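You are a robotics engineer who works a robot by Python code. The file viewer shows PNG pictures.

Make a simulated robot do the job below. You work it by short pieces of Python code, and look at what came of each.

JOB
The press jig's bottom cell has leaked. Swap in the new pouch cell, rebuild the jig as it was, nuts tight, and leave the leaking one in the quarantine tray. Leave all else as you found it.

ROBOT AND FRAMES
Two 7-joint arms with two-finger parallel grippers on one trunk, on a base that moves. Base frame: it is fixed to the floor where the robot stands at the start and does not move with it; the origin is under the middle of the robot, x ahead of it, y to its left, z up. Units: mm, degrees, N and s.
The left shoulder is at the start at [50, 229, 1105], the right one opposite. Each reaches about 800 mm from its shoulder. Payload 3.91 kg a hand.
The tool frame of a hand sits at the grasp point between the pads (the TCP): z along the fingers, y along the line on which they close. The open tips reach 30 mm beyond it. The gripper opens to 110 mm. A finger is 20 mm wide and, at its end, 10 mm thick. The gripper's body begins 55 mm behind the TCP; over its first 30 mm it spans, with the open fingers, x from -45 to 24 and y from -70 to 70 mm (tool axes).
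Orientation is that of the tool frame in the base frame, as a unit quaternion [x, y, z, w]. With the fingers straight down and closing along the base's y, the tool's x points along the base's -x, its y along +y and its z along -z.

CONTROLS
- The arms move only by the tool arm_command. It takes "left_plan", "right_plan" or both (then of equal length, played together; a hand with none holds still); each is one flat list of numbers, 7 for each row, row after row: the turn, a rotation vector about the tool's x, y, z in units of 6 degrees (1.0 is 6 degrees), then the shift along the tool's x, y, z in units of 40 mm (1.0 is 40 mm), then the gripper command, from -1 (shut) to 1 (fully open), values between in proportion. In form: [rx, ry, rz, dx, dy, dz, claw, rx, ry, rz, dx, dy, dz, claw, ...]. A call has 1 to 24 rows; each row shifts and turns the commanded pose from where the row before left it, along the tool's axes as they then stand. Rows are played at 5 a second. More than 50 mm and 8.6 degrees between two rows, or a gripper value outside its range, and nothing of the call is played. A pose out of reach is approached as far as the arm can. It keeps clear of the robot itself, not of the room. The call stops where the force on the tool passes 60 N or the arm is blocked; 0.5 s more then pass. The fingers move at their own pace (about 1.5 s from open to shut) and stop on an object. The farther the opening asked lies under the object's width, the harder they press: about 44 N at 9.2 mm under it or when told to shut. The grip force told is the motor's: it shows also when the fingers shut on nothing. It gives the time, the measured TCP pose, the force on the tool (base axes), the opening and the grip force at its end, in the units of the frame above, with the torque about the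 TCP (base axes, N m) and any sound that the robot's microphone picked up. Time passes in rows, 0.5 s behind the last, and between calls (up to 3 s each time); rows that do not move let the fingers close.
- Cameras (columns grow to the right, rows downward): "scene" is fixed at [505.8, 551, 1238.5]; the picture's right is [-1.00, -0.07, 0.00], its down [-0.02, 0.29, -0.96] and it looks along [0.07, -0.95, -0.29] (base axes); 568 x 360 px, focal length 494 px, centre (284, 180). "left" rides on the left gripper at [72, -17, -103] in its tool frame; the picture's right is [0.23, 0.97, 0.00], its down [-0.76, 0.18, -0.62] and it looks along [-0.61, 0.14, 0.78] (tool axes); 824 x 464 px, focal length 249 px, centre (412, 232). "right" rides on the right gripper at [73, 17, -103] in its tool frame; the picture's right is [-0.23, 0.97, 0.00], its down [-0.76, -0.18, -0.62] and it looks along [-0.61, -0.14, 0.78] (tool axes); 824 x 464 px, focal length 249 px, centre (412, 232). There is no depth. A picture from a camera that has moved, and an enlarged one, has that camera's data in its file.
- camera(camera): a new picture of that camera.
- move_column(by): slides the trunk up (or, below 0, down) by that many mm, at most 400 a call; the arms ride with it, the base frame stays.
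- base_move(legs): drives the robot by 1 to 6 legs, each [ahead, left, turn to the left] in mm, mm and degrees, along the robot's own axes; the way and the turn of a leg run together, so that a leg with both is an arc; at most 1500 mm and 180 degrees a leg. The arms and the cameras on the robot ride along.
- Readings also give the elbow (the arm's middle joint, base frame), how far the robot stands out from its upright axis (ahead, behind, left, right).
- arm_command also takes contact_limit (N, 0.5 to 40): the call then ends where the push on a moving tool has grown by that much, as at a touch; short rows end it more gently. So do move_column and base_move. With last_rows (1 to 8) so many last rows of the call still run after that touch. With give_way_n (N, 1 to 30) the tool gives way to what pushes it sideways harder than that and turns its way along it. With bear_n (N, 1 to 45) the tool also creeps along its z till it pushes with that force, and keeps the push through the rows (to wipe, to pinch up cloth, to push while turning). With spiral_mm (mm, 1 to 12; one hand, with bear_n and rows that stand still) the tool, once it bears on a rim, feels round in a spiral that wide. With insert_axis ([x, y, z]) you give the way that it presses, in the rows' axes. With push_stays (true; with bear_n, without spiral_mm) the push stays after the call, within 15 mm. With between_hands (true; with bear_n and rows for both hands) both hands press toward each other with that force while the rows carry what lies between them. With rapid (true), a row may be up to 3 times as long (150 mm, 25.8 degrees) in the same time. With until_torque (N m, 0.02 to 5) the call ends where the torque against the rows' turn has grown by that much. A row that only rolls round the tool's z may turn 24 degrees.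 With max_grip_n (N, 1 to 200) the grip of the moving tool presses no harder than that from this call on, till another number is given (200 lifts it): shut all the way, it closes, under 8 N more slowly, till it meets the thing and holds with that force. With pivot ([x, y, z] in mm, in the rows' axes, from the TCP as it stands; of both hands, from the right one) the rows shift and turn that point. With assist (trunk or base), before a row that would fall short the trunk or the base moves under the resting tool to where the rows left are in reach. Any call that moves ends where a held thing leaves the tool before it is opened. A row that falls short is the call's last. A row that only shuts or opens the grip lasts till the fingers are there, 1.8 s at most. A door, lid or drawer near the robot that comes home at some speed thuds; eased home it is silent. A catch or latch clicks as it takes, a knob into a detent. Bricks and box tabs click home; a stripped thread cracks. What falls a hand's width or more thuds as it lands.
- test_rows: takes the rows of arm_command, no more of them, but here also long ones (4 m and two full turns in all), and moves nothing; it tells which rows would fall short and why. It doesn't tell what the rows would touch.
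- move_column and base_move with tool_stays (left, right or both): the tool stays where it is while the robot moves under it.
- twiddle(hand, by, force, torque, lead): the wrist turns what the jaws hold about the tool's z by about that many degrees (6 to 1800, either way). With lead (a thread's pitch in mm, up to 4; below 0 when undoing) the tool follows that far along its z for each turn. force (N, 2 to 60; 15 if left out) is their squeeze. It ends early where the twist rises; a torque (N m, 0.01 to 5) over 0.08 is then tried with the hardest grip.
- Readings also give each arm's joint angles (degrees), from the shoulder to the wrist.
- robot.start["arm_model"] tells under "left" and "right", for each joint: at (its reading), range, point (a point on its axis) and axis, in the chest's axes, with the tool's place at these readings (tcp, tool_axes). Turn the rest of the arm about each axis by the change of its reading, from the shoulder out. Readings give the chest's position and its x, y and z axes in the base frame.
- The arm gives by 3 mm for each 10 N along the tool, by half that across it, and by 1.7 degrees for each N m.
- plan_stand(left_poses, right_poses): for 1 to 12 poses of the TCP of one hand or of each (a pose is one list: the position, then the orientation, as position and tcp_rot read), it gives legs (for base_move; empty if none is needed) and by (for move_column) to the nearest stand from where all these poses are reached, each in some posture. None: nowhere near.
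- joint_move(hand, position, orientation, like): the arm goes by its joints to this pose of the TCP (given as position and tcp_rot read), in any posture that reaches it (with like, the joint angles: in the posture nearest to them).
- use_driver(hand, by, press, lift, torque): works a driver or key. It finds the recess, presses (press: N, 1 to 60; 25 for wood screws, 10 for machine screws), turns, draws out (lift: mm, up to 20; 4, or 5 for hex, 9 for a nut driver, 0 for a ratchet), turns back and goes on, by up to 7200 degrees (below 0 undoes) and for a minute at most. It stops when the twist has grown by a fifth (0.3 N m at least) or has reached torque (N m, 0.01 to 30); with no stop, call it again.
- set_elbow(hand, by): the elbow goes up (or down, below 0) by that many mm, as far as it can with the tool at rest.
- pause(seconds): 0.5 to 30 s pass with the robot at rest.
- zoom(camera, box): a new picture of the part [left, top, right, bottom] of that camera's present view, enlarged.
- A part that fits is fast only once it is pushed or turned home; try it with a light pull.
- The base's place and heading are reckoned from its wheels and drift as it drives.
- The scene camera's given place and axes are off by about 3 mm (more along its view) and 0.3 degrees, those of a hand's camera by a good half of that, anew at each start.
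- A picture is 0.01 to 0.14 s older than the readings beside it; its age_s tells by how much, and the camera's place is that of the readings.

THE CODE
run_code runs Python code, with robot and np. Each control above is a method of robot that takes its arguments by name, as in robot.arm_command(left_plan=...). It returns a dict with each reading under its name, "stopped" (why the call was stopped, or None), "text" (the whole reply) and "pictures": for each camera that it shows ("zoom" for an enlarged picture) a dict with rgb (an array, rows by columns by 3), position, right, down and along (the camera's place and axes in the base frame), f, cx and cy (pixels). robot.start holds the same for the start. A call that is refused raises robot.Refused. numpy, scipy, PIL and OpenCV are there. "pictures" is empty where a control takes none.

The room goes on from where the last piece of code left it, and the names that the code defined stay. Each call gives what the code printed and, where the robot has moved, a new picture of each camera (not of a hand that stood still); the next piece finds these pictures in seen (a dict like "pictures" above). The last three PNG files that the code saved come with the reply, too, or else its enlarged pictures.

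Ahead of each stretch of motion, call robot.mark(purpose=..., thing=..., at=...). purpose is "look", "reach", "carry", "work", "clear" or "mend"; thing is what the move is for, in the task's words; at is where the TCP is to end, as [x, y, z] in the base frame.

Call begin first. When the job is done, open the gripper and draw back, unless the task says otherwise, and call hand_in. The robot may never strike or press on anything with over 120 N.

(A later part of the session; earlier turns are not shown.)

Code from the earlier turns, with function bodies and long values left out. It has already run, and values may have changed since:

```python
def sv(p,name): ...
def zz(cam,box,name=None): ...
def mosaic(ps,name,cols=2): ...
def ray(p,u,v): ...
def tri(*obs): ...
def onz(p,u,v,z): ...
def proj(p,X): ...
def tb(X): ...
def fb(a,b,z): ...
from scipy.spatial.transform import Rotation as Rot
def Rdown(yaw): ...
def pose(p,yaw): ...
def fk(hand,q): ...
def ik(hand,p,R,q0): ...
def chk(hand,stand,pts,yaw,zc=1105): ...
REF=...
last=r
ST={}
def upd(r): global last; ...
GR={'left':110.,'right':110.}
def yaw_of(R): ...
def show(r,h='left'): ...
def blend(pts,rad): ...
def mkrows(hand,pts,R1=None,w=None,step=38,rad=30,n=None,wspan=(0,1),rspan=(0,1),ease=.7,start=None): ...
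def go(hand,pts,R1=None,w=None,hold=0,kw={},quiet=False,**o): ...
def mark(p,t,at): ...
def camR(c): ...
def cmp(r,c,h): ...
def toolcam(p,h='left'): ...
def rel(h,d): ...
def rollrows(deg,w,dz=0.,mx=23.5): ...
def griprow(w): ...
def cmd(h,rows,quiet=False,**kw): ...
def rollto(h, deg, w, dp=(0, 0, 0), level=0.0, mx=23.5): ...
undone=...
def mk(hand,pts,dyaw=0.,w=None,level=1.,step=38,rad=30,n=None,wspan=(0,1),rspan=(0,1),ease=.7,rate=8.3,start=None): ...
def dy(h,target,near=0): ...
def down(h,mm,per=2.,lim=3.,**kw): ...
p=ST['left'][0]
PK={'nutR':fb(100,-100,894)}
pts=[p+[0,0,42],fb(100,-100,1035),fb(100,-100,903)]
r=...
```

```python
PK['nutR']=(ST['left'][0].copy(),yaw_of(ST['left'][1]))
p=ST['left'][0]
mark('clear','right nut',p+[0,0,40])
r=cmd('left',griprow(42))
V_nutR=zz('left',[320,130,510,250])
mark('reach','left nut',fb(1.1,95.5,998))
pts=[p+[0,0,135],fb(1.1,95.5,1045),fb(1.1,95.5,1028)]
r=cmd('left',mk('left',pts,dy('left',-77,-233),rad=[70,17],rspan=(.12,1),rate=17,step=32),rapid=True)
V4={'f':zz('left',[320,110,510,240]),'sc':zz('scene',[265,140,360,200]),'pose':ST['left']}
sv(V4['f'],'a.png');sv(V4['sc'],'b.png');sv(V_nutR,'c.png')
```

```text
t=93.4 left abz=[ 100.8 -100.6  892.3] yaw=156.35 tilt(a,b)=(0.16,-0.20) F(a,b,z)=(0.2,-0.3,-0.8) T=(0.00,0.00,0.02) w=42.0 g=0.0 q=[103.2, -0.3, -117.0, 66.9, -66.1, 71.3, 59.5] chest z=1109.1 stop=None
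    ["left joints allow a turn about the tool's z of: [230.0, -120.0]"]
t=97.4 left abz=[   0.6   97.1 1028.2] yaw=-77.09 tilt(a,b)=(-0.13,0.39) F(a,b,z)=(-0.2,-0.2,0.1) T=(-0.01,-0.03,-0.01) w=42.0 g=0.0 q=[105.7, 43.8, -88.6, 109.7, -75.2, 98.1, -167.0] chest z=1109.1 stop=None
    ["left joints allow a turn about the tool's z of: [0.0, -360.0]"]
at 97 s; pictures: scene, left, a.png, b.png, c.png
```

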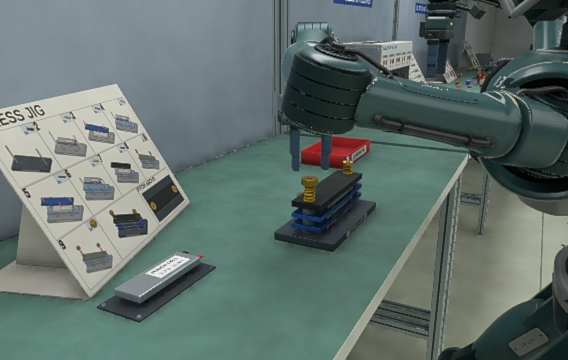

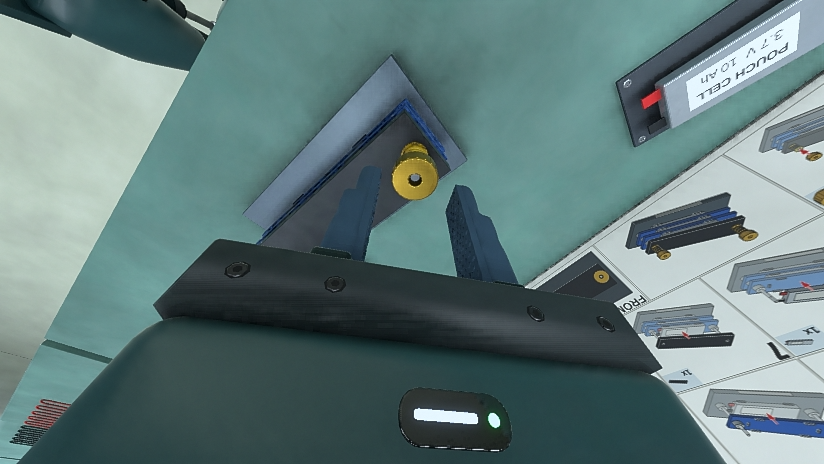

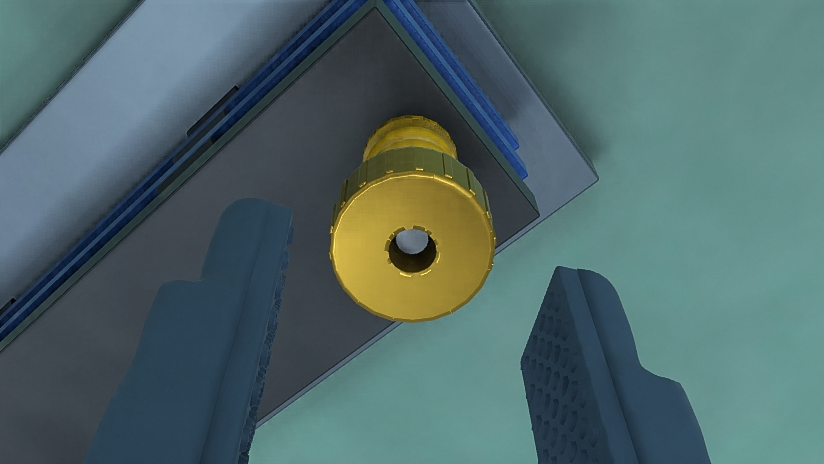

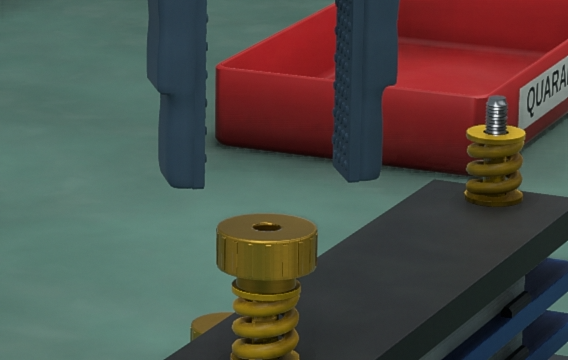

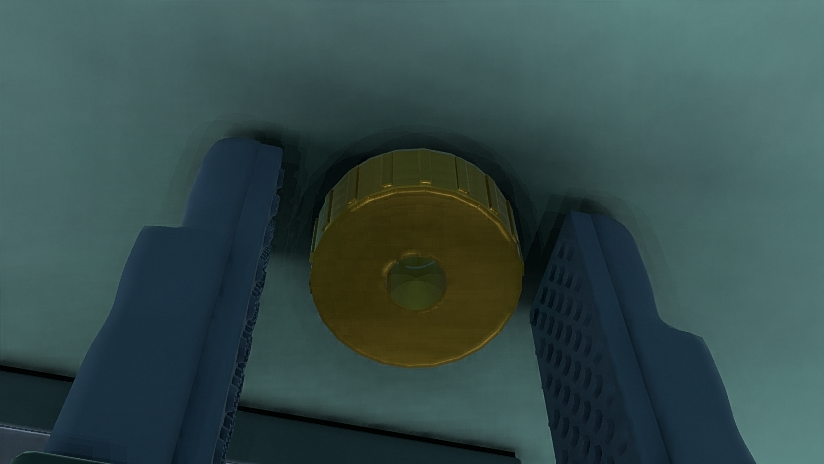

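```python
tc=toolcam(V4['f'])
for z in (45,46,47): print(z,onz(tc,412,250,z),onz(tc,331,246,z),onz(tc,495,246,z))
print('tips',onz(tc,292,208,30),onz(tc,557,266,30),onz(tc,521,364,30))
p,R=ST['left'];print(last['left_elbow'],tb(last['left_elbow']))
print(proj(V4['sc'],p+R.apply([0,0,46])),[proj(V4['sc'],p+R.apply([sx*10,sy*22,30])) for sx in (1,-1) for sy in (1,-1)])
```

```text
45 [-0.7  1.5 45. ] [ -3.3 -13.   45. ] [ 3.6 16.1 45. ]
46 [-1.2  1.7 46. ] [ -3.8 -13.   46. ] [ 3.1 16.3 46. ]
47 [-1.6  1.8 47. ] [ -4.3 -13.   47. ] [ 2.6 16.5 47. ]
tips [  9.4 -20.7  30. ] [ 9.3 23.8 30. ] [-10.8  24.   30. ]
[499.6, -5.4, 1173.4] [-132.9  362.7 1173.4]
[267.57 221.58] [array([202.15, 182.08]), array([347.88, 176.14]), array([190.08, 164.45]), array([332.82, 158.76])]
at 97 s; pictures: none, as the robot has not moved
```

```python
tg=rel('left',[-0.5,0.1,30.3])
mark('reach','left nut',tg)
r=cmd('left',mk('left',[tg],0,40,level=.5,step=18)+griprow(0))
NUTL0=ST['left'][0].copy()
V5={'f':zz('left',[320,130,510,250]),'sc':zz('scene',[265,150,360,210]),'pose':ST['left']}
mark('work','left nut',NUTL0+[0,0,6])
first=[0,0,-4/6,0,0,0,-1]+[0,0,-8/6,0,0,0,-1]
r=cmd('left',first+rollrows(-318,0,dz=-1.15));undone=330
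sv(V5['f'],'a.png');sv(zz('left',[320,130,510,250]),'b.png');mosaic([V5['sc'],zz('scene',[265,150,360,210])],'c.png')
```

```text
t=98.9 left abz=[  1.3  96.6 997.9] yaw=-76.77 tilt(a,b)=(0.17,0.19) F(a,b,z)=(2.7,2.1,-0.2) T=(0.00,0.00,0.04) w=29.1 g=44.4 q=[102.5, 44.7, -90.0, 111.6, -78.7, 95.0, -166.3] chest z=1109.1 stop=None
    ["left joints allow a turn about the tool's z of: [0.0, -360.0]"]
t=102.7 left abz=[  1.1  96.5 998.7] yaw=-106.42 tilt(a,b)=(0.26,-0.02) F(a,b,z)=(3.7,4.1,0.3) T=(0.05,0.01,0.00) w=29.0 g=44.0 q=[123.8, 41.0, -116.3, 111.6, -67.7, 78.8, 159.3] chest z=1109.2 stop=None
    ["left joints allow a turn about the tool's z of: [330.0, -30.0]"]
at 103 s; pictures: scene, left, a.png, b.png, c.png
```

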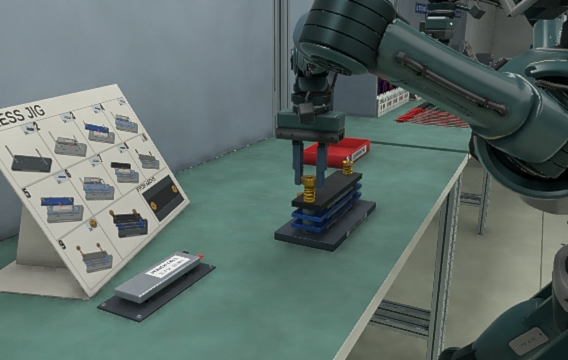

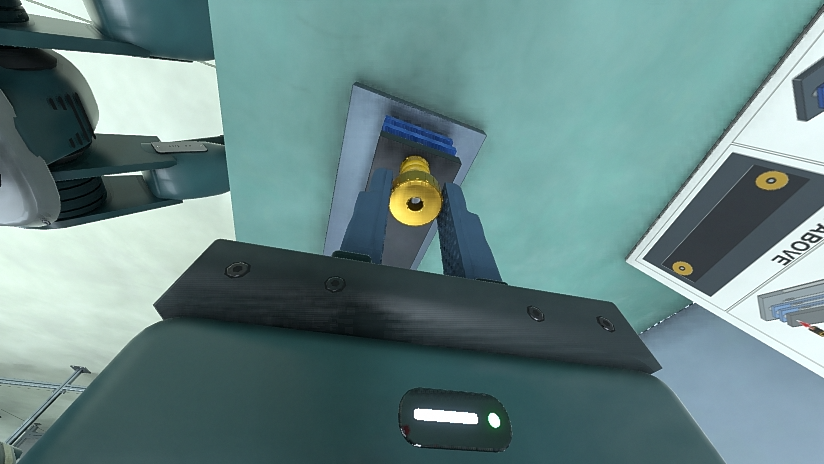

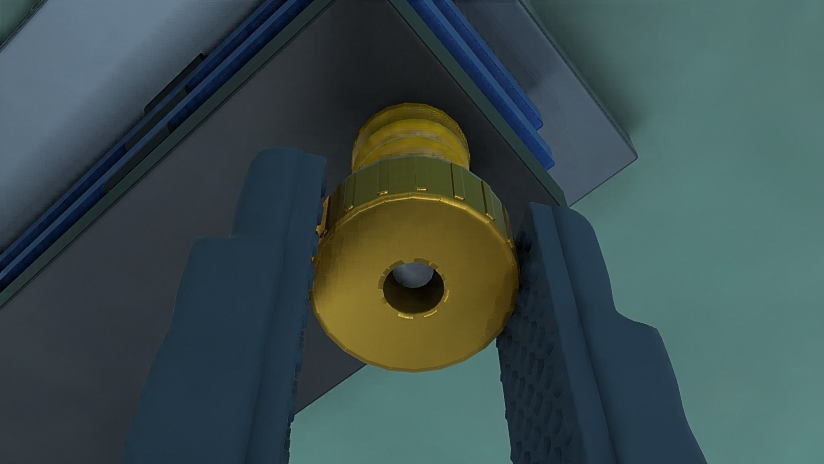

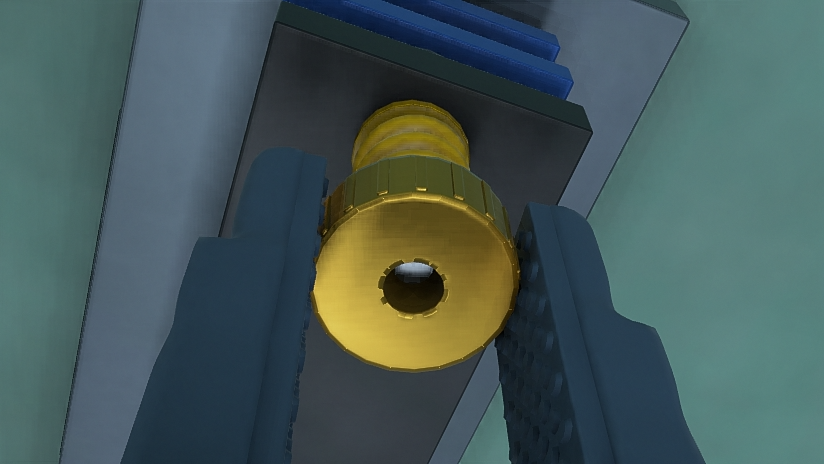

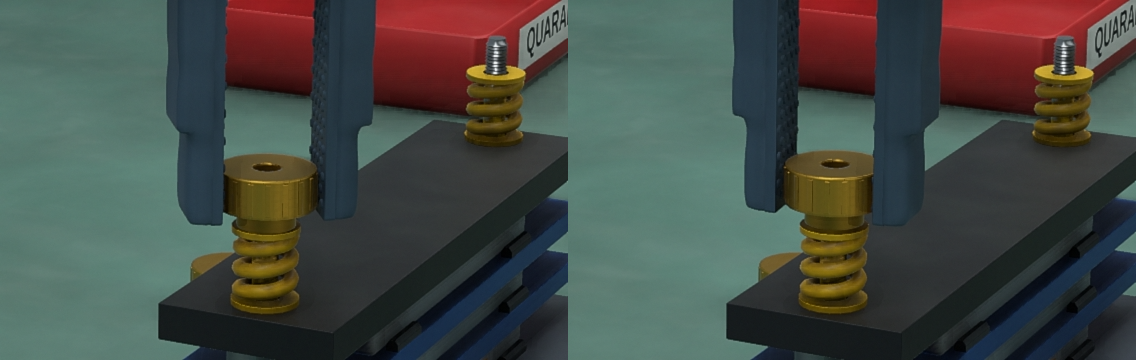

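```python
def lat(r,h='left',k=.12):
    F=np.array(r[h+'_force']);return np.array([F[0],F[1],0])*k
for i in range(3):
    r=cmd('left',rollto('left',328,38,lat(r))+griprow(24),quiet=True)
    r=cmd('left',rollrows(-328,24,dz=-1.15-(1.2 if i==2 else 0))+(griprow(24)*2 if i==2 else []));undone+=328
    if r['stopped']: break
print(undone)
if r['left_force'][2]<-2 and not r['stopped']:
    r=cmd('left',rollto('left',200,38,lat(r)+[0,0,-1.2])+griprow(24),quiet=True)
    r=cmd('left',rollrows(-200,24,dz=-0.7-1.3)+griprow(24)*2);undone+=200
print(undone)
sv(zz('left',[320,130,510,250]),'a.png');sv(zz('scene',[265,150,360,210]),'b.png')
```

```text
t=110.4 left abz=[   1.3   95.9 1001.7] yaw=-106.83 tilt(a,b)=(0.10,-0.06) F(a,b,z)=(4.0,2.1,-2.8) T=(0.09,-0.18,-0.03) w=29.0 g=22.9 q=[123.2, 41.2, -115.2, 111.5, -67.8, 79.7, 159.0] chest z=1109.1 stop=None
    ["left joints allow a turn about the tool's z of: [330.0, -30.0]"]
t=118.0 left abz=[   1.9   96.7 1002.8] yaw=-106.58 tilt(a,b)=(0.06,0.10) F(a,b,z)=(1.7,0.4,0.4) T=(-0.02,-0.04,-0.04) w=28.7 g=19.9 q=[122.5, 41.5, -114.1, 111.4, -68.3, 80.5, 159.5] chest z=1109.9 stop=None
    ["left joints allow a turn about the tool's z of: [330.0, -30.0]"]
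t=125.4 left abz=[   1.1   95.7 1003.8] yaw=-106.51 tilt(a,b)=(0.16,0.04) F(a,b,z)=(1.6,2.8,-0.6) T=(-0.03,-0.03,-0.04) w=28.7 g=21.7 q=[122.6, 41.4, -114.2, 111.4, -68.2, 80.5, 159.5] chest z=1110.5 stop=None
    ["left joints allow a turn about the tool's z of: [330.0, -30.0]"]
1314
1314
at 125 s; pictures: scene, left, a.png, b.png
```

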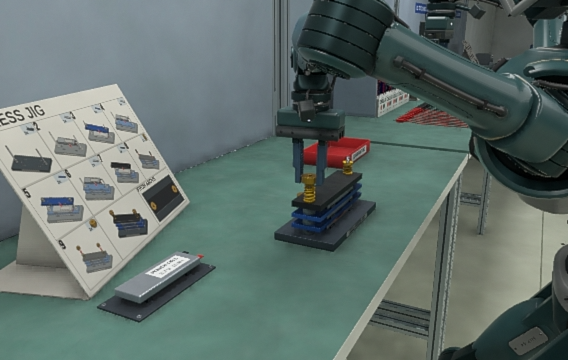

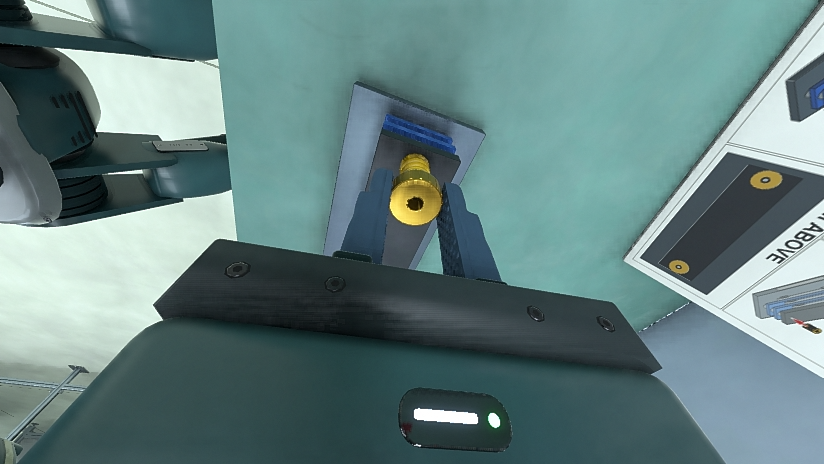

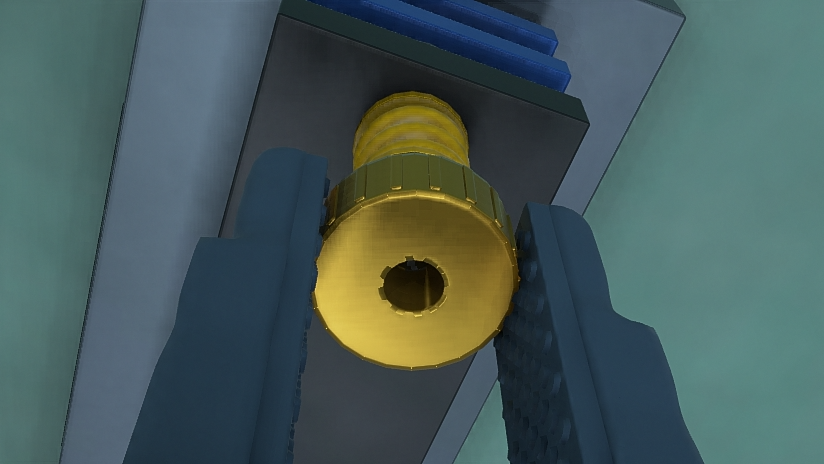

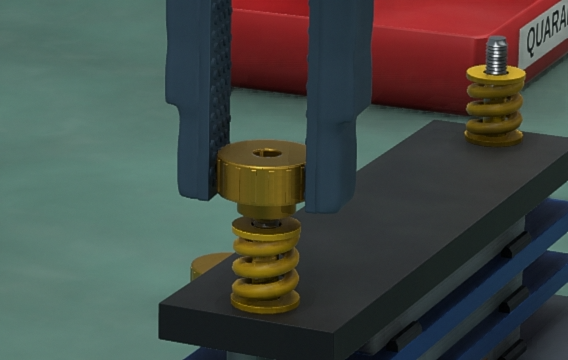

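```python
r=cmd('left',rollto('left',230,38,lat(r)+[0,0,-0.3])+griprow(24),quiet=True)
r=cmd('left',rollrows(-230,24,dz=-0.8-1.8)+griprow(24)*2);undone+=230
print(undone)
V6={'f':zz('left',[320,130,510,250]),'sc':zz('scene',[265,150,360,210]),'pose':ST['left']}
sv(V6['f'],'a.png');sv(V6['sc'],'b.png')
```

```text
t=131.4 left abz=[   0.4   97.4 1007.4] yaw=-106.42 tilt(a,b)=(0.06,0.10) F(a,b,z)=(2.8,3.0,-0.3) T=(0.16,-0.06,-0.04) w=29.1 g=25.0 q=[123.3, 41.4, -114.1, 111.2, -67.5, 81.0, 159.4] chest z=1109.3 stop=None
    ["left joints allow a turn about the tool's z of: [330.0, -30.0]"]
1544
at 131 s; pictures: scene, left, a.png, b.png
```

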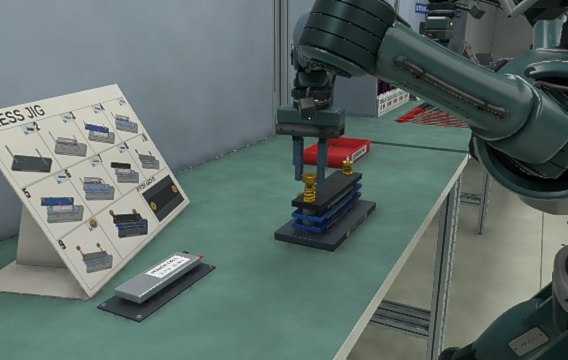

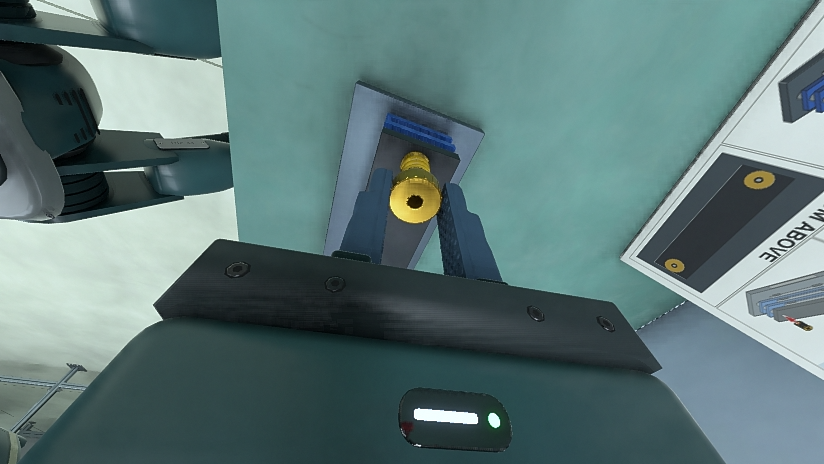

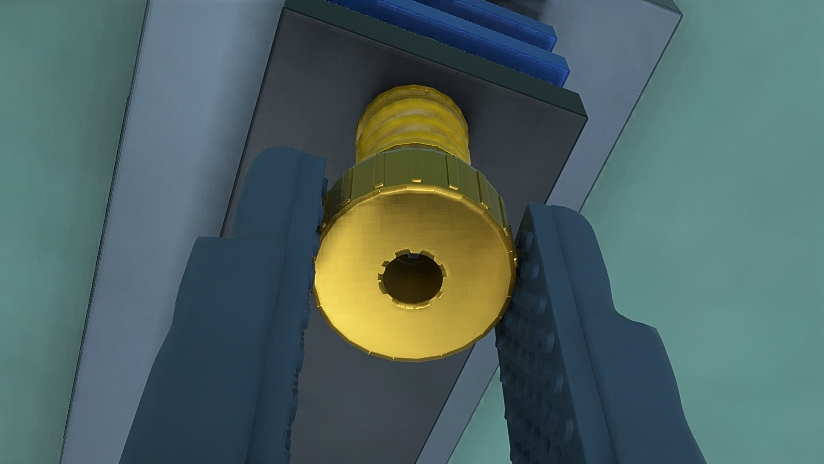

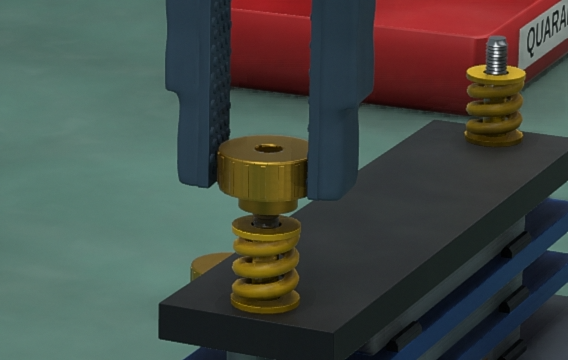

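```python
mark('carry','left nut',fb(100,100,894))
lf=ST['left'][1].inv().apply(lat(r))
r=cmd('left',[0,0,0,lf[0]/40,lf[1]/40,-3/40,24/55-1]+[0,0,0,0,0,-4.5/40,24/55-1]*2,contact_limit=7)
if not r['stopped'] and r['left_force'][2]>-3:
    p=ST['left'][0]
    r=cmd('left',mk('left',[p+[0,0,18],fb(100,100,1037),fb(100,100,902)],dy('left',156.9,-90),rad=[14,50],rspan=(0,1),step=30))
    if not r['stopped']: r=down('left',16)
sv(zz('scene',[220,160,362,250]),'a.png');sv(zz('left',[320,130,510,250]),'b.png')
```

```text
t=132.5 left abz=[  -0.4   95.8 1019.4] yaw=-106.83 tilt(a,b)=(0.00,0.00) F(a,b,z)=(-0.9,1.5,-0.6) T=(0.02,-0.01,-0.03) w=29.1 g=24.8 q=[124.2, 41.3, -113.1, 110.4, -66.1, 82.5, 158.6] chest z=1109.3 stop=None
    ["left joints allow a turn about the tool's z of: [330.0, -30.0]"]
t=135.8 left abz=[100.5 100.7 902.5] yaw=156.57 tilt(a,b)=(-0.20,-0.16) F(a,b,z)=(0.1,0.7,-1.0) T=(-0.00,-0.04,0.02) w=29.1 g=25.0 q=[101.6, 33.8, -110.2, 88.0, -79.5, 76.9, 51.0] chest z=1109.1 stop=None
    ["left joints allow a turn about the tool's z of: [220.0, -120.0]"]
t=137.3 left abz=[ 99.8 100.3 896.5] yaw=156.68 tilt(a,b)=(-0.20,-0.16) F(a,b,z)=(0.2,-0.6,-0.1) T=(0.01,0.01,-0.01) w=29.1 g=24.8 q=[101.1, 33.8, -110.3, 88.1, -80.0, 76.4, 51.2] chest z=1109.0 stop=stopped in row 5 (left hand): the force on the tool changed by as much as was asked; the commanded pose now lies on the row's line, as far along as the tool got
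    ["left joints allow a turn about the tool's z of: [220.0, -120.0]", "stopped in row 5 (left hand): the force on the tool changed by as much as was asked; the commanded pose now lies on the row's line, as far along as the tool got"]
at 137 s; pictures: scene, left, a.png, b.png
```

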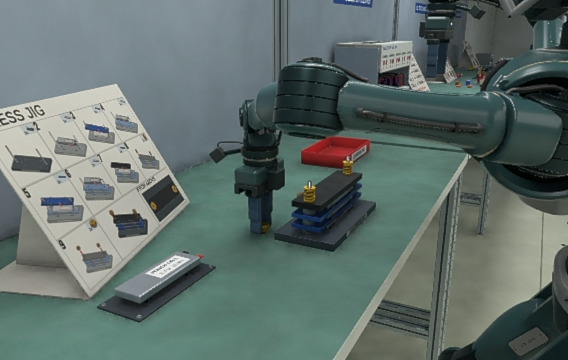

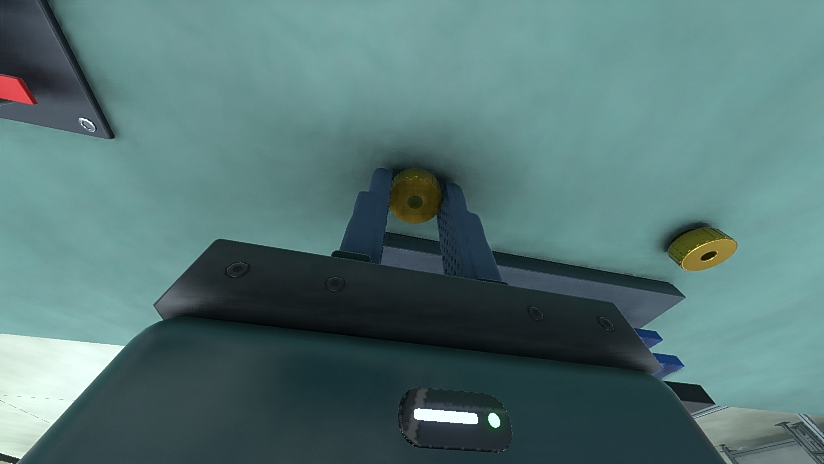

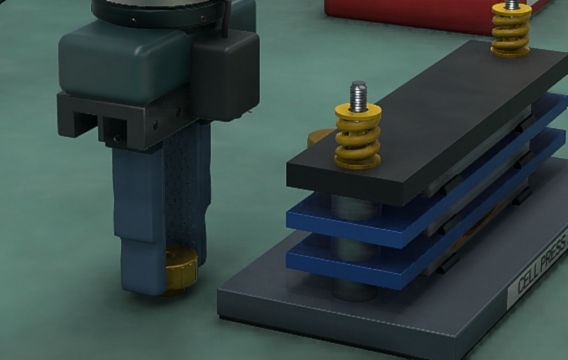

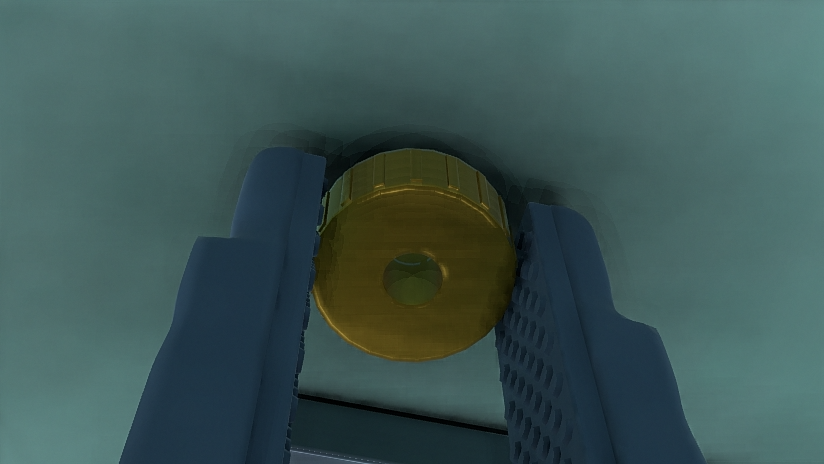

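```python
PK['nutL']=(ST['left'][0].copy(),yaw_of(ST['left'][1]))
p=ST['left'][0]
mark('clear','left nut',p+[0,0,40])
r=cmd('left',griprow(40),quiet=True)
V_nutL=zz('left',[320,130,510,250])
RODL=fb(1.1,96.6,0);RODR=fb(-0.2,-104.4,0)
def Z(z): return np.array([0,0,z],float)
mark('reach','left spring',RODL+Z(977))
r=cmd('left',mk('left',[np.r_[p[:2],1030],RODL+Z(1030),RODL+Z(977)],dy('left',156.9,0),36,rad=[60,25],step=34,wspan=(.3,.7)))
V7={'f':zz('left',[320,130,510,250]),'sc':zz('scene',[265,150,360,210]),'pose':ST['left']}
sv(V7['f'],'a.png');sv(V7['sc'],'b.png');sv(V_nutL,'c.png')
```

```text
t=140.5 left abz=[  1.1  94.8 977.8] yaw=157.27 tilt(a,b)=(0.20,0.16) F(a,b,z)=(0.0,-0.3,-0.1) T=(-0.04,-0.01,-0.02) w=35.9 g=0.1 q=[112.5, 43.5, -106.0, 112.4, -75.3, 83.8, 66.1] chest z=1108.2 stop=None
    ["left joints allow a turn about the tool's z of: [240.0, -110.0]"]
at 141 s; pictures: scene, left, a.png, b.png, c.png
```

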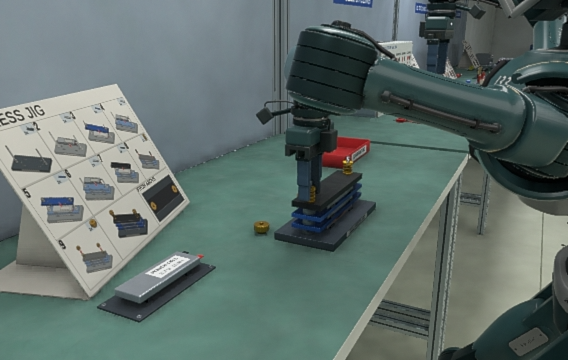

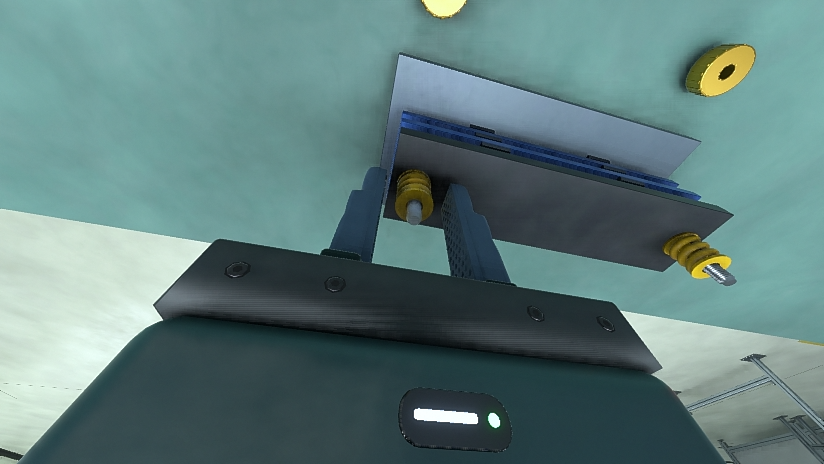

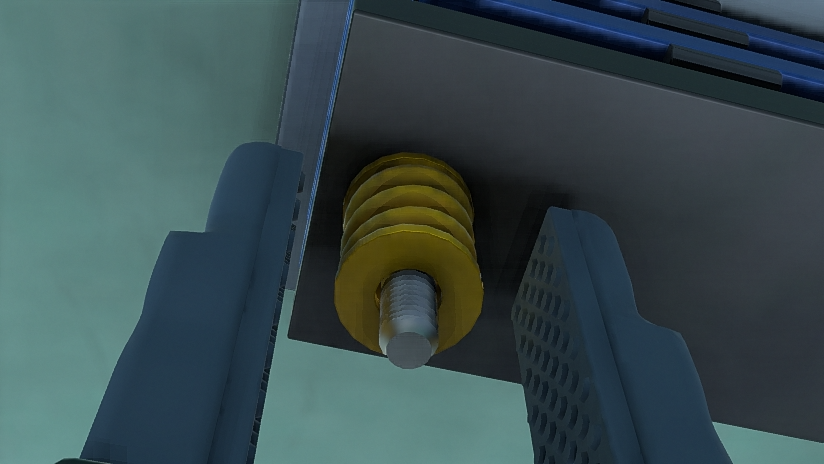

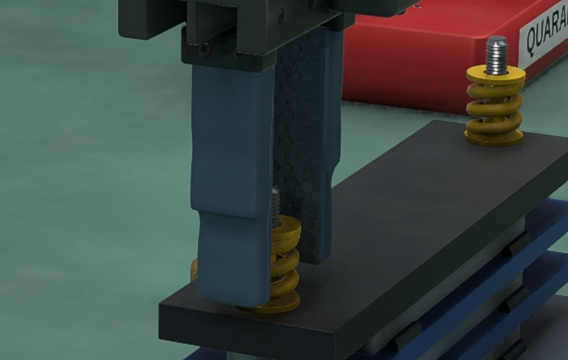

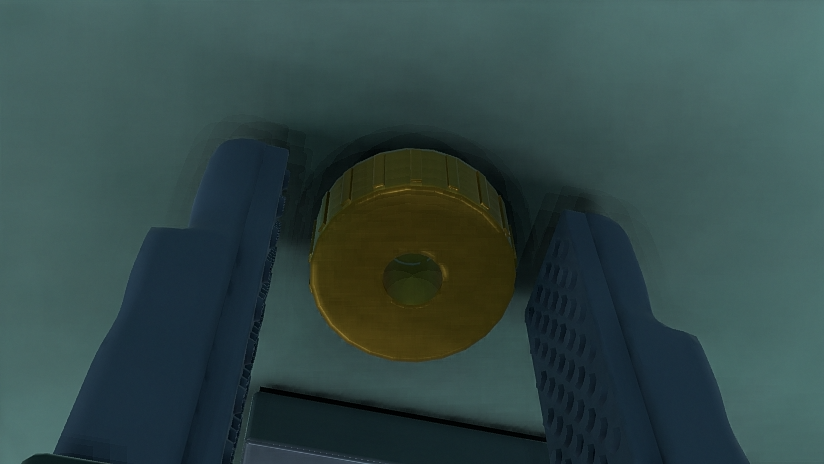

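```python
V7['R']=zz('left',[640,170,780,300]);V7['L']=zz('left',[360,40,520,230]);V7['full']=seen['left']
r=cmd('left',[0,0,0,0,-0.6/40,0,15.5/55-1]+griprow(15.5))
V8={'f':zz('left',[320,130,510,250]),'pose':ST['left']}
p=ST['left'][0]
mark('carry','left spring',fb(100,40,899))
r=cmd('left',mk('left',[p+Z(75),fb(100,40,1052),fb(100,40,905)],0,rad=[26,45],step=30,level=.5))
if not r['stopped']: r=down('left',14,lim=2.5)
sv(V8['f'],'a.png');sv(zz('scene',[220,160,362,250]),'b.png');sv(zz('left',[320,130,510,250]),'c.png')
```

```text
t=141.5 left abz=[  3.1  96.4 977.5] yaw=157.27 tilt(a,b)=(0.20,0.16) F(a,b,z)=(-0.9,-0.5,0.9) T=(0.01,-0.02,-0.02) w=19.9 g=19.0 q=[112.5, 43.5, -106.1, 112.2, -75.3, 83.8, 65.9] chest z=1108.2 stop=None
    ["left joints allow a turn about the tool's z of: [240.0, -110.0]"]
t=144.7 left abz=[ 98.8  39.3 903. ] yaw=157.27 tilt(a,b)=(-0.07,0.34) F(a,b,z)=(-0.4,0.0,0.4) T=(0.01,0.00,-0.01) w=19.9 g=19.4 q=[100.6, 24.9, -108.9, 85.0, -78.9, 76.9, 57.4] chest z=1110.8 stop=None
    ["left joints allow a turn about the tool's z of: [230.0, -130.0]"]
t=146.3 left abz=[ 98.2  39.  897.7] yaw=157.27 tilt(a,b)=(-0.05,0.22) F(a,b,z)=(0.7,0.2,0.0) T=(-0.00,-0.02,0.03) w=19.9 g=19.5 q=[100.1, 25.1, -109.1, 85.0, -79.3, 76.4, 57.4] chest z=1110.7 stop=stopped in row 5 (left hand): the force on the tool changed by as much as was asked; the commanded pose now lies on the row's line, as far along as the tool got
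    ["left joints allow a turn about the tool's z of: [230.0, -130.0]", "stopped in row 5 (left hand): the force on the tool changed by as much as was asked; the commanded pose now lies on the row's line, as far along as the tool got"]
at 146 s; pictures: scene, left, a.png, b.png, c.png
```

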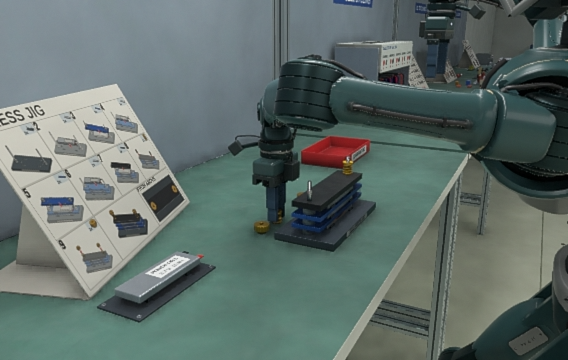

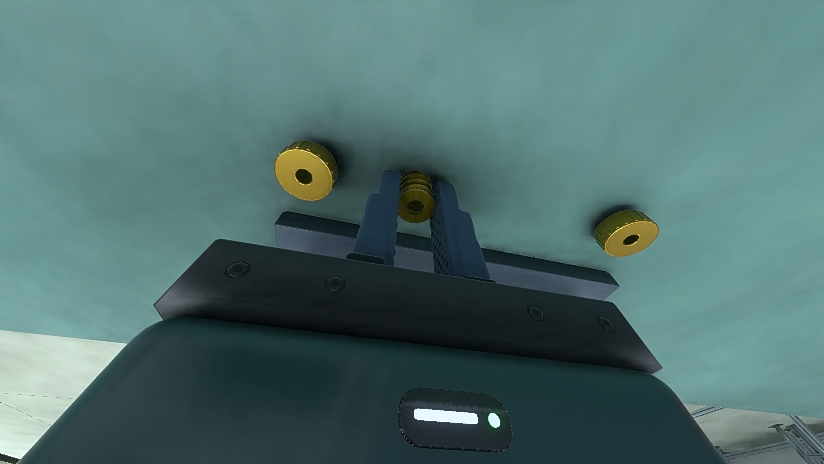

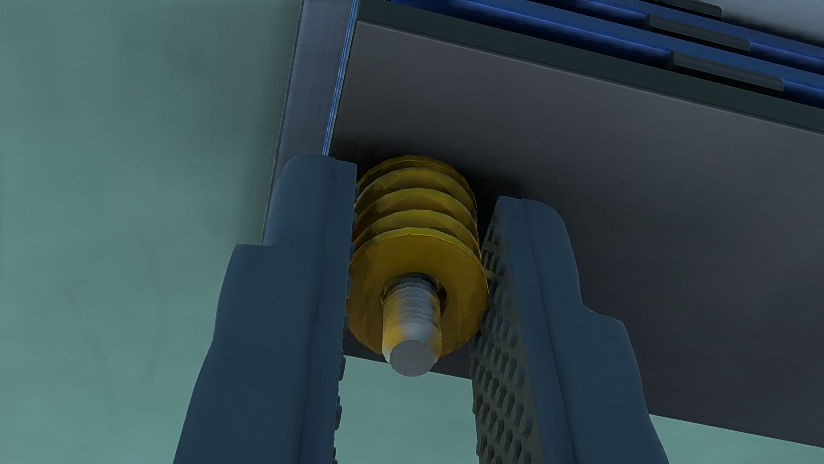

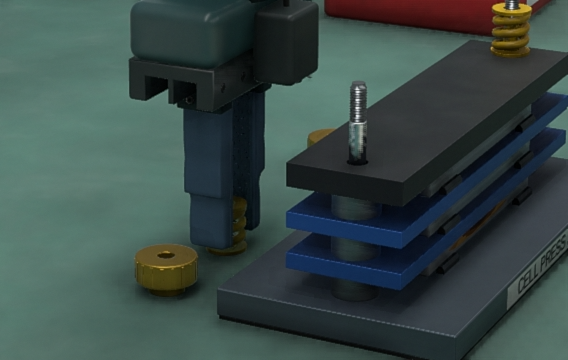

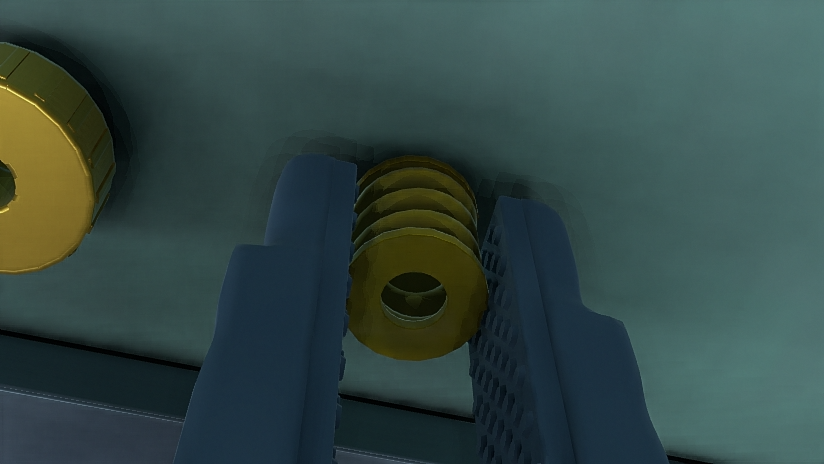

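```python
PK['sprL']=(ST['left'][0].copy(),yaw_of(ST['left'][1]))
p=ST['left'][0]
mark('clear','left spring',p+[0,0,40])
r=cmd('left',griprow(34),quiet=True)
V_sprL=zz('left',[320,130,510,250])
mark('reach','right spring',RODR+Z(977))
r=cmd('left',mk('left',[np.r_[p[:2],1030],RODR+Z(1030),RODR+Z(977)],dy('left',156.9,0),34,rad=[65,25],step=34))
V9={'f':zz('left',[320,130,510,250]),'sc':zz('scene',[300,125,395,185]),'pose':ST['left'],'full':seen['left']}
sv(V9['f'],'a.png');sv(V9['sc'],'b.png');sv(V_sprL,'c.png')
```

```text
t=150.0 left abz=[  -0.7 -102.2  977. ] yaw=156.82 tilt(a,b)=(-0.20,-0.16) F(a,b,z)=(-0.4,0.2,-0.3) T=(0.00,-0.05,-0.02) w=33.9 g=0.1 q=[109.0, 8.5, -101.9, 92.3, -71.2, 80.5, 80.1] chest z=1111.4 stop=None
    ["left joints allow a turn about the tool's z of: [250.0, -130.0]"]
at 150 s; pictures: scene, left, a.png, b.png, c.png
```

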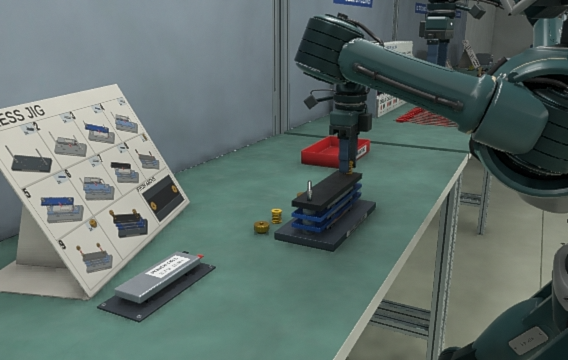

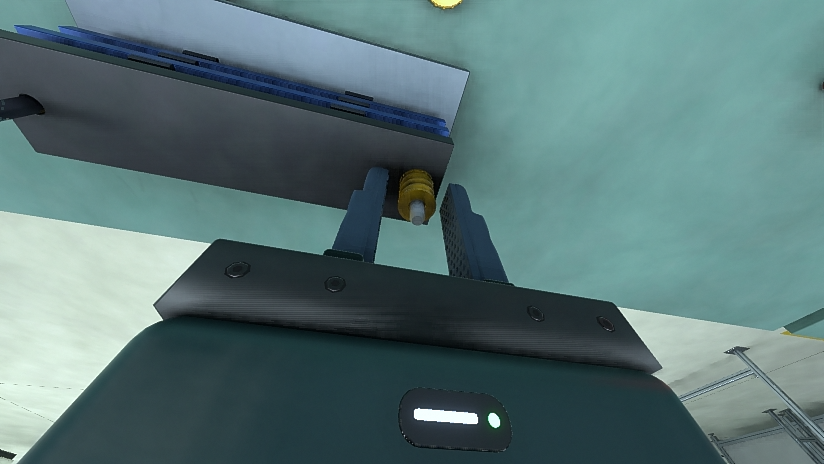

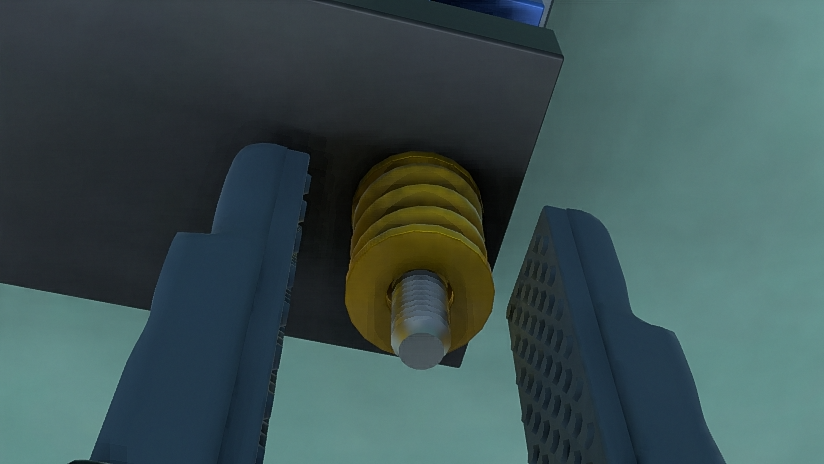

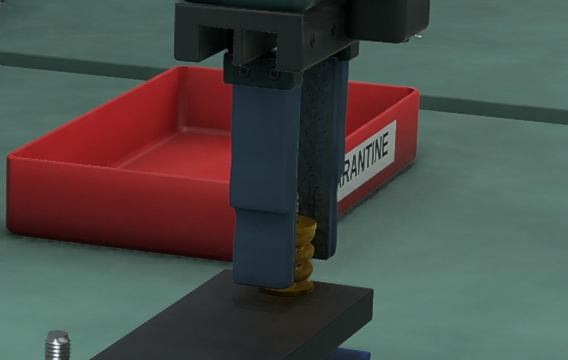

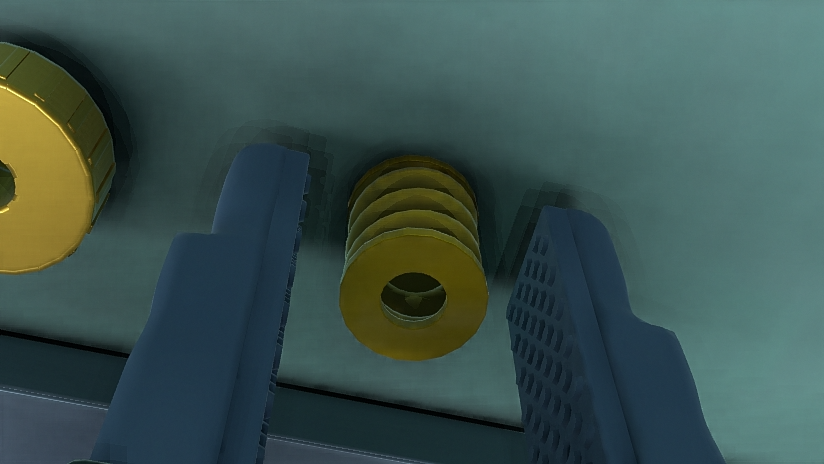

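```python
r=cmd('left',[0,0,0,0,0.9/40,0,15.5/55-1]+griprow(15.5))
V10={'f':zz('left',[320,130,510,250]),'pose':ST['left']}
p=ST['left'][0]
mark('carry','right spring',fb(100,-40,898))
r=cmd('left',mk('left',[p+Z(75),fb(100,-40,1052),fb(100,-40,903)],0,rad=[26,45],step=30,level=.5))
if not r['stopped']: r=down('left',12,lim=2.5)
sv(V10['f'],'a.png');sv(zz('scene',[280,150,375,210]),'b.png');sv(zz('left',[320,130,510,250]),'c.png')
```

```text
t=150.7 left abz=[  -0.6 -102.2  976.9] yaw=156.82 tilt(a,b)=(-0.20,-0.16) F(a,b,z)=(-1.0,0.1,-0.4) T=(-0.02,-0.01,-0.02) w=20.0 g=21.1 q=[109.0, 8.5, -101.9, 92.3, -71.2, 80.5, 80.2] chest z=1111.4 stop=None
    ["left joints allow a turn about the tool's z of: [250.0, -130.0]"]
t=154.1 left abz=[100.4 -41.3 902.8] yaw=156.82 tilt(a,b)=(0.16,-0.20) F(a,b,z)=(0.5,0.1,0.7) T=(0.02,-0.05,-0.01) w=20.0 g=21.7 q=[98.8, 12.6, -105.6, 76.2, -78.3, 78.9, 61.2] chest z=1105.0 stop=None
    ["left joints allow a turn about the tool's z of: [230.0, -110.0]"]
t=155.7 left abz=[101.9 -41.1 897.1] yaw=156.82 tilt(a,b)=(0.16,-0.20) F(a,b,z)=(-0.6,-0.4,0.2) T=(0.03,0.02,-0.03) w=20.0 g=21.3 q=[98.2, 12.5, -105.8, 76.0, -78.7, 78.4, 61.2] chest z=1104.9 stop=stopped in row 5 (left hand): the force on the tool changed by as much as was asked; the commanded pose now lies on the row's line, as far along as the tool got
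    ["left joints allow a turn about the tool's z of: [230.0, -110.0]", "stopped in row 5 (left hand): the force on the tool changed by as much as was asked; the commanded pose now lies on the row's line, as far along as the tool got"]
at 156 s; pictures: scene, left, a.png, b.png, c.png
```

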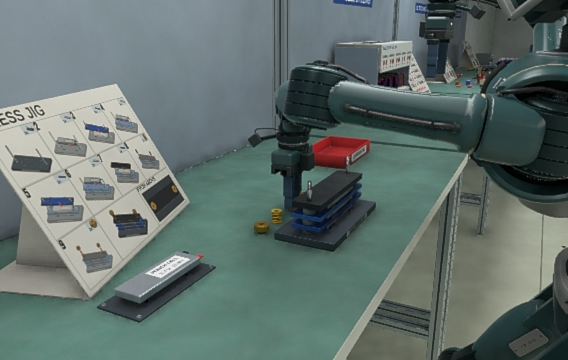

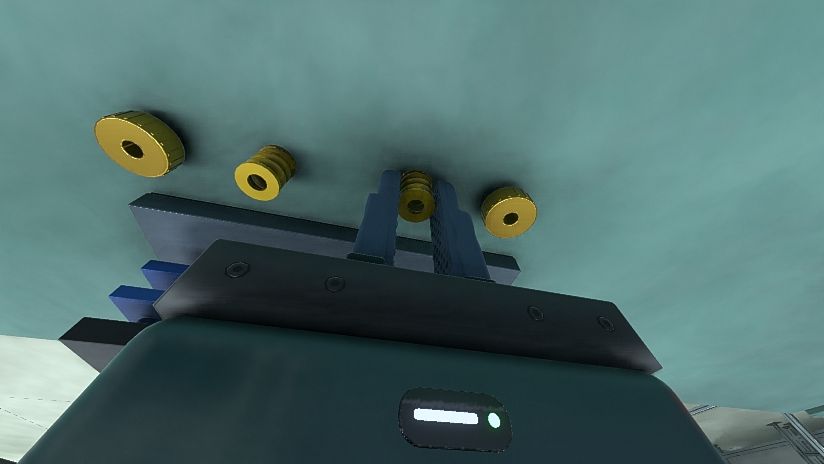

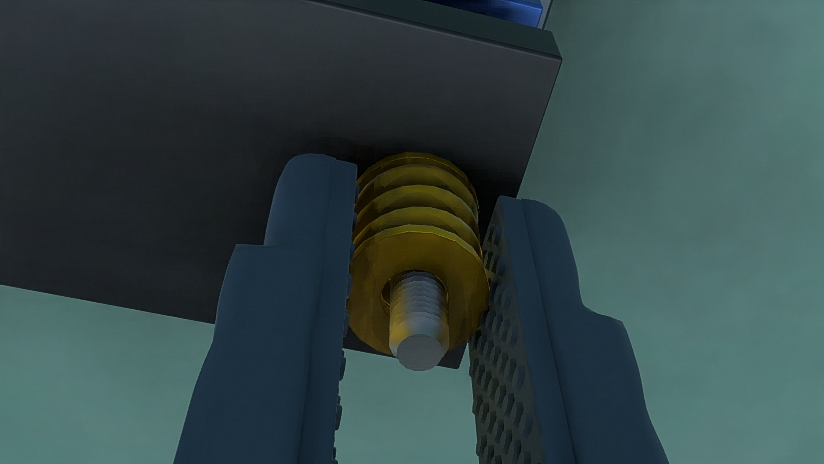

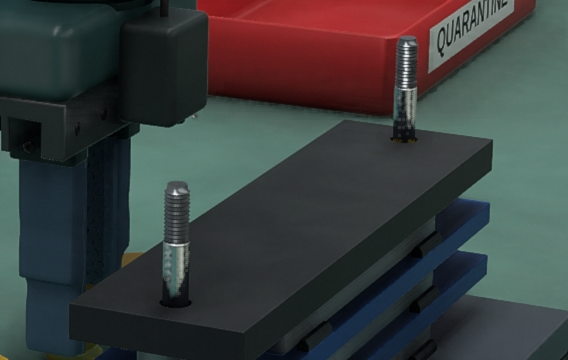

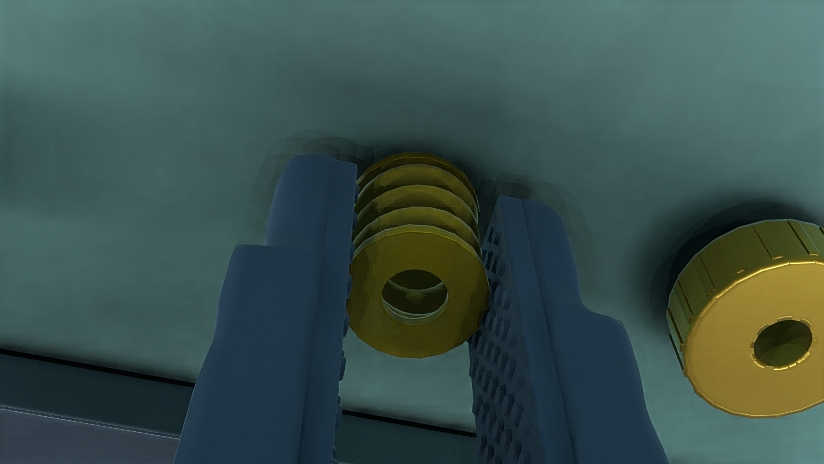

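```python
PK['sprR']=(ST['left'][0].copy(),yaw_of(ST['left'][1]))
p=ST['left'][0]
mark('clear','right spring',p+[0,0,40])
r=cmd('left',griprow(34),quiet=True)
V_sprR=zz('left',[320,130,510,250])
REF['bare']=zz('scene',[280,150,375,210])
JC=fb(0.6,-3.9,0);YAW=66.87
mark('reach','top plate',JC+Z(957.5))
r=cmd('left',mk('left',[np.r_[p[:2],1035],JC+Z(1035),JC+Z(957.5)],dy('left',YAW,-90),74,rad=[55,40],step=30,wspan=(.25,.7),rspan=(.22,.9),n=16))
def snap(h='left',box=[250,0,600,260]):
    return {'full':robot.camera(camera=h)['pictures'][h],'z':zz(h,box),'scL':zz('scene',[265,160,360,220]),'scR':zz('scene',[300,135,395,195]),'pose':ST[h],'r':last}
T0=snap();sv(T0['z'],'a.png');mosaic([T0['scL'],T0['scR']],'b.png');sv(V_sprR,'c.png')
```

```text
Traceback (most recent call last):
  File "code31", line 10, in <module>
    r=cmd('left',mk('left',[np.r_[p[:2],1035],JC+Z(1035),JC+Z(957.5)],dy('left',YAW,-90),74,rad=[55,40],step=30,wspan=(.25,.7),rspan=(.22,.9),n=16))
  File "code18", line 11, in cmd
    r=upd(robot.arm_command(**{h+'_plan':[float(v) for v in rows]},**kw));GR[h]=(rows[-1]+1)*55
          ~~~~~~~~~~~~~~~~~^^^^^^^^^^^^^^^^^^^^^^^^^^^^^^^^^^^^^^^^^^^^^
Refused: row 7 steps farther than a row can; nothing moved
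at 156 s; pictures: scene, left, 145_zoom.png, 146_zoom.png
```

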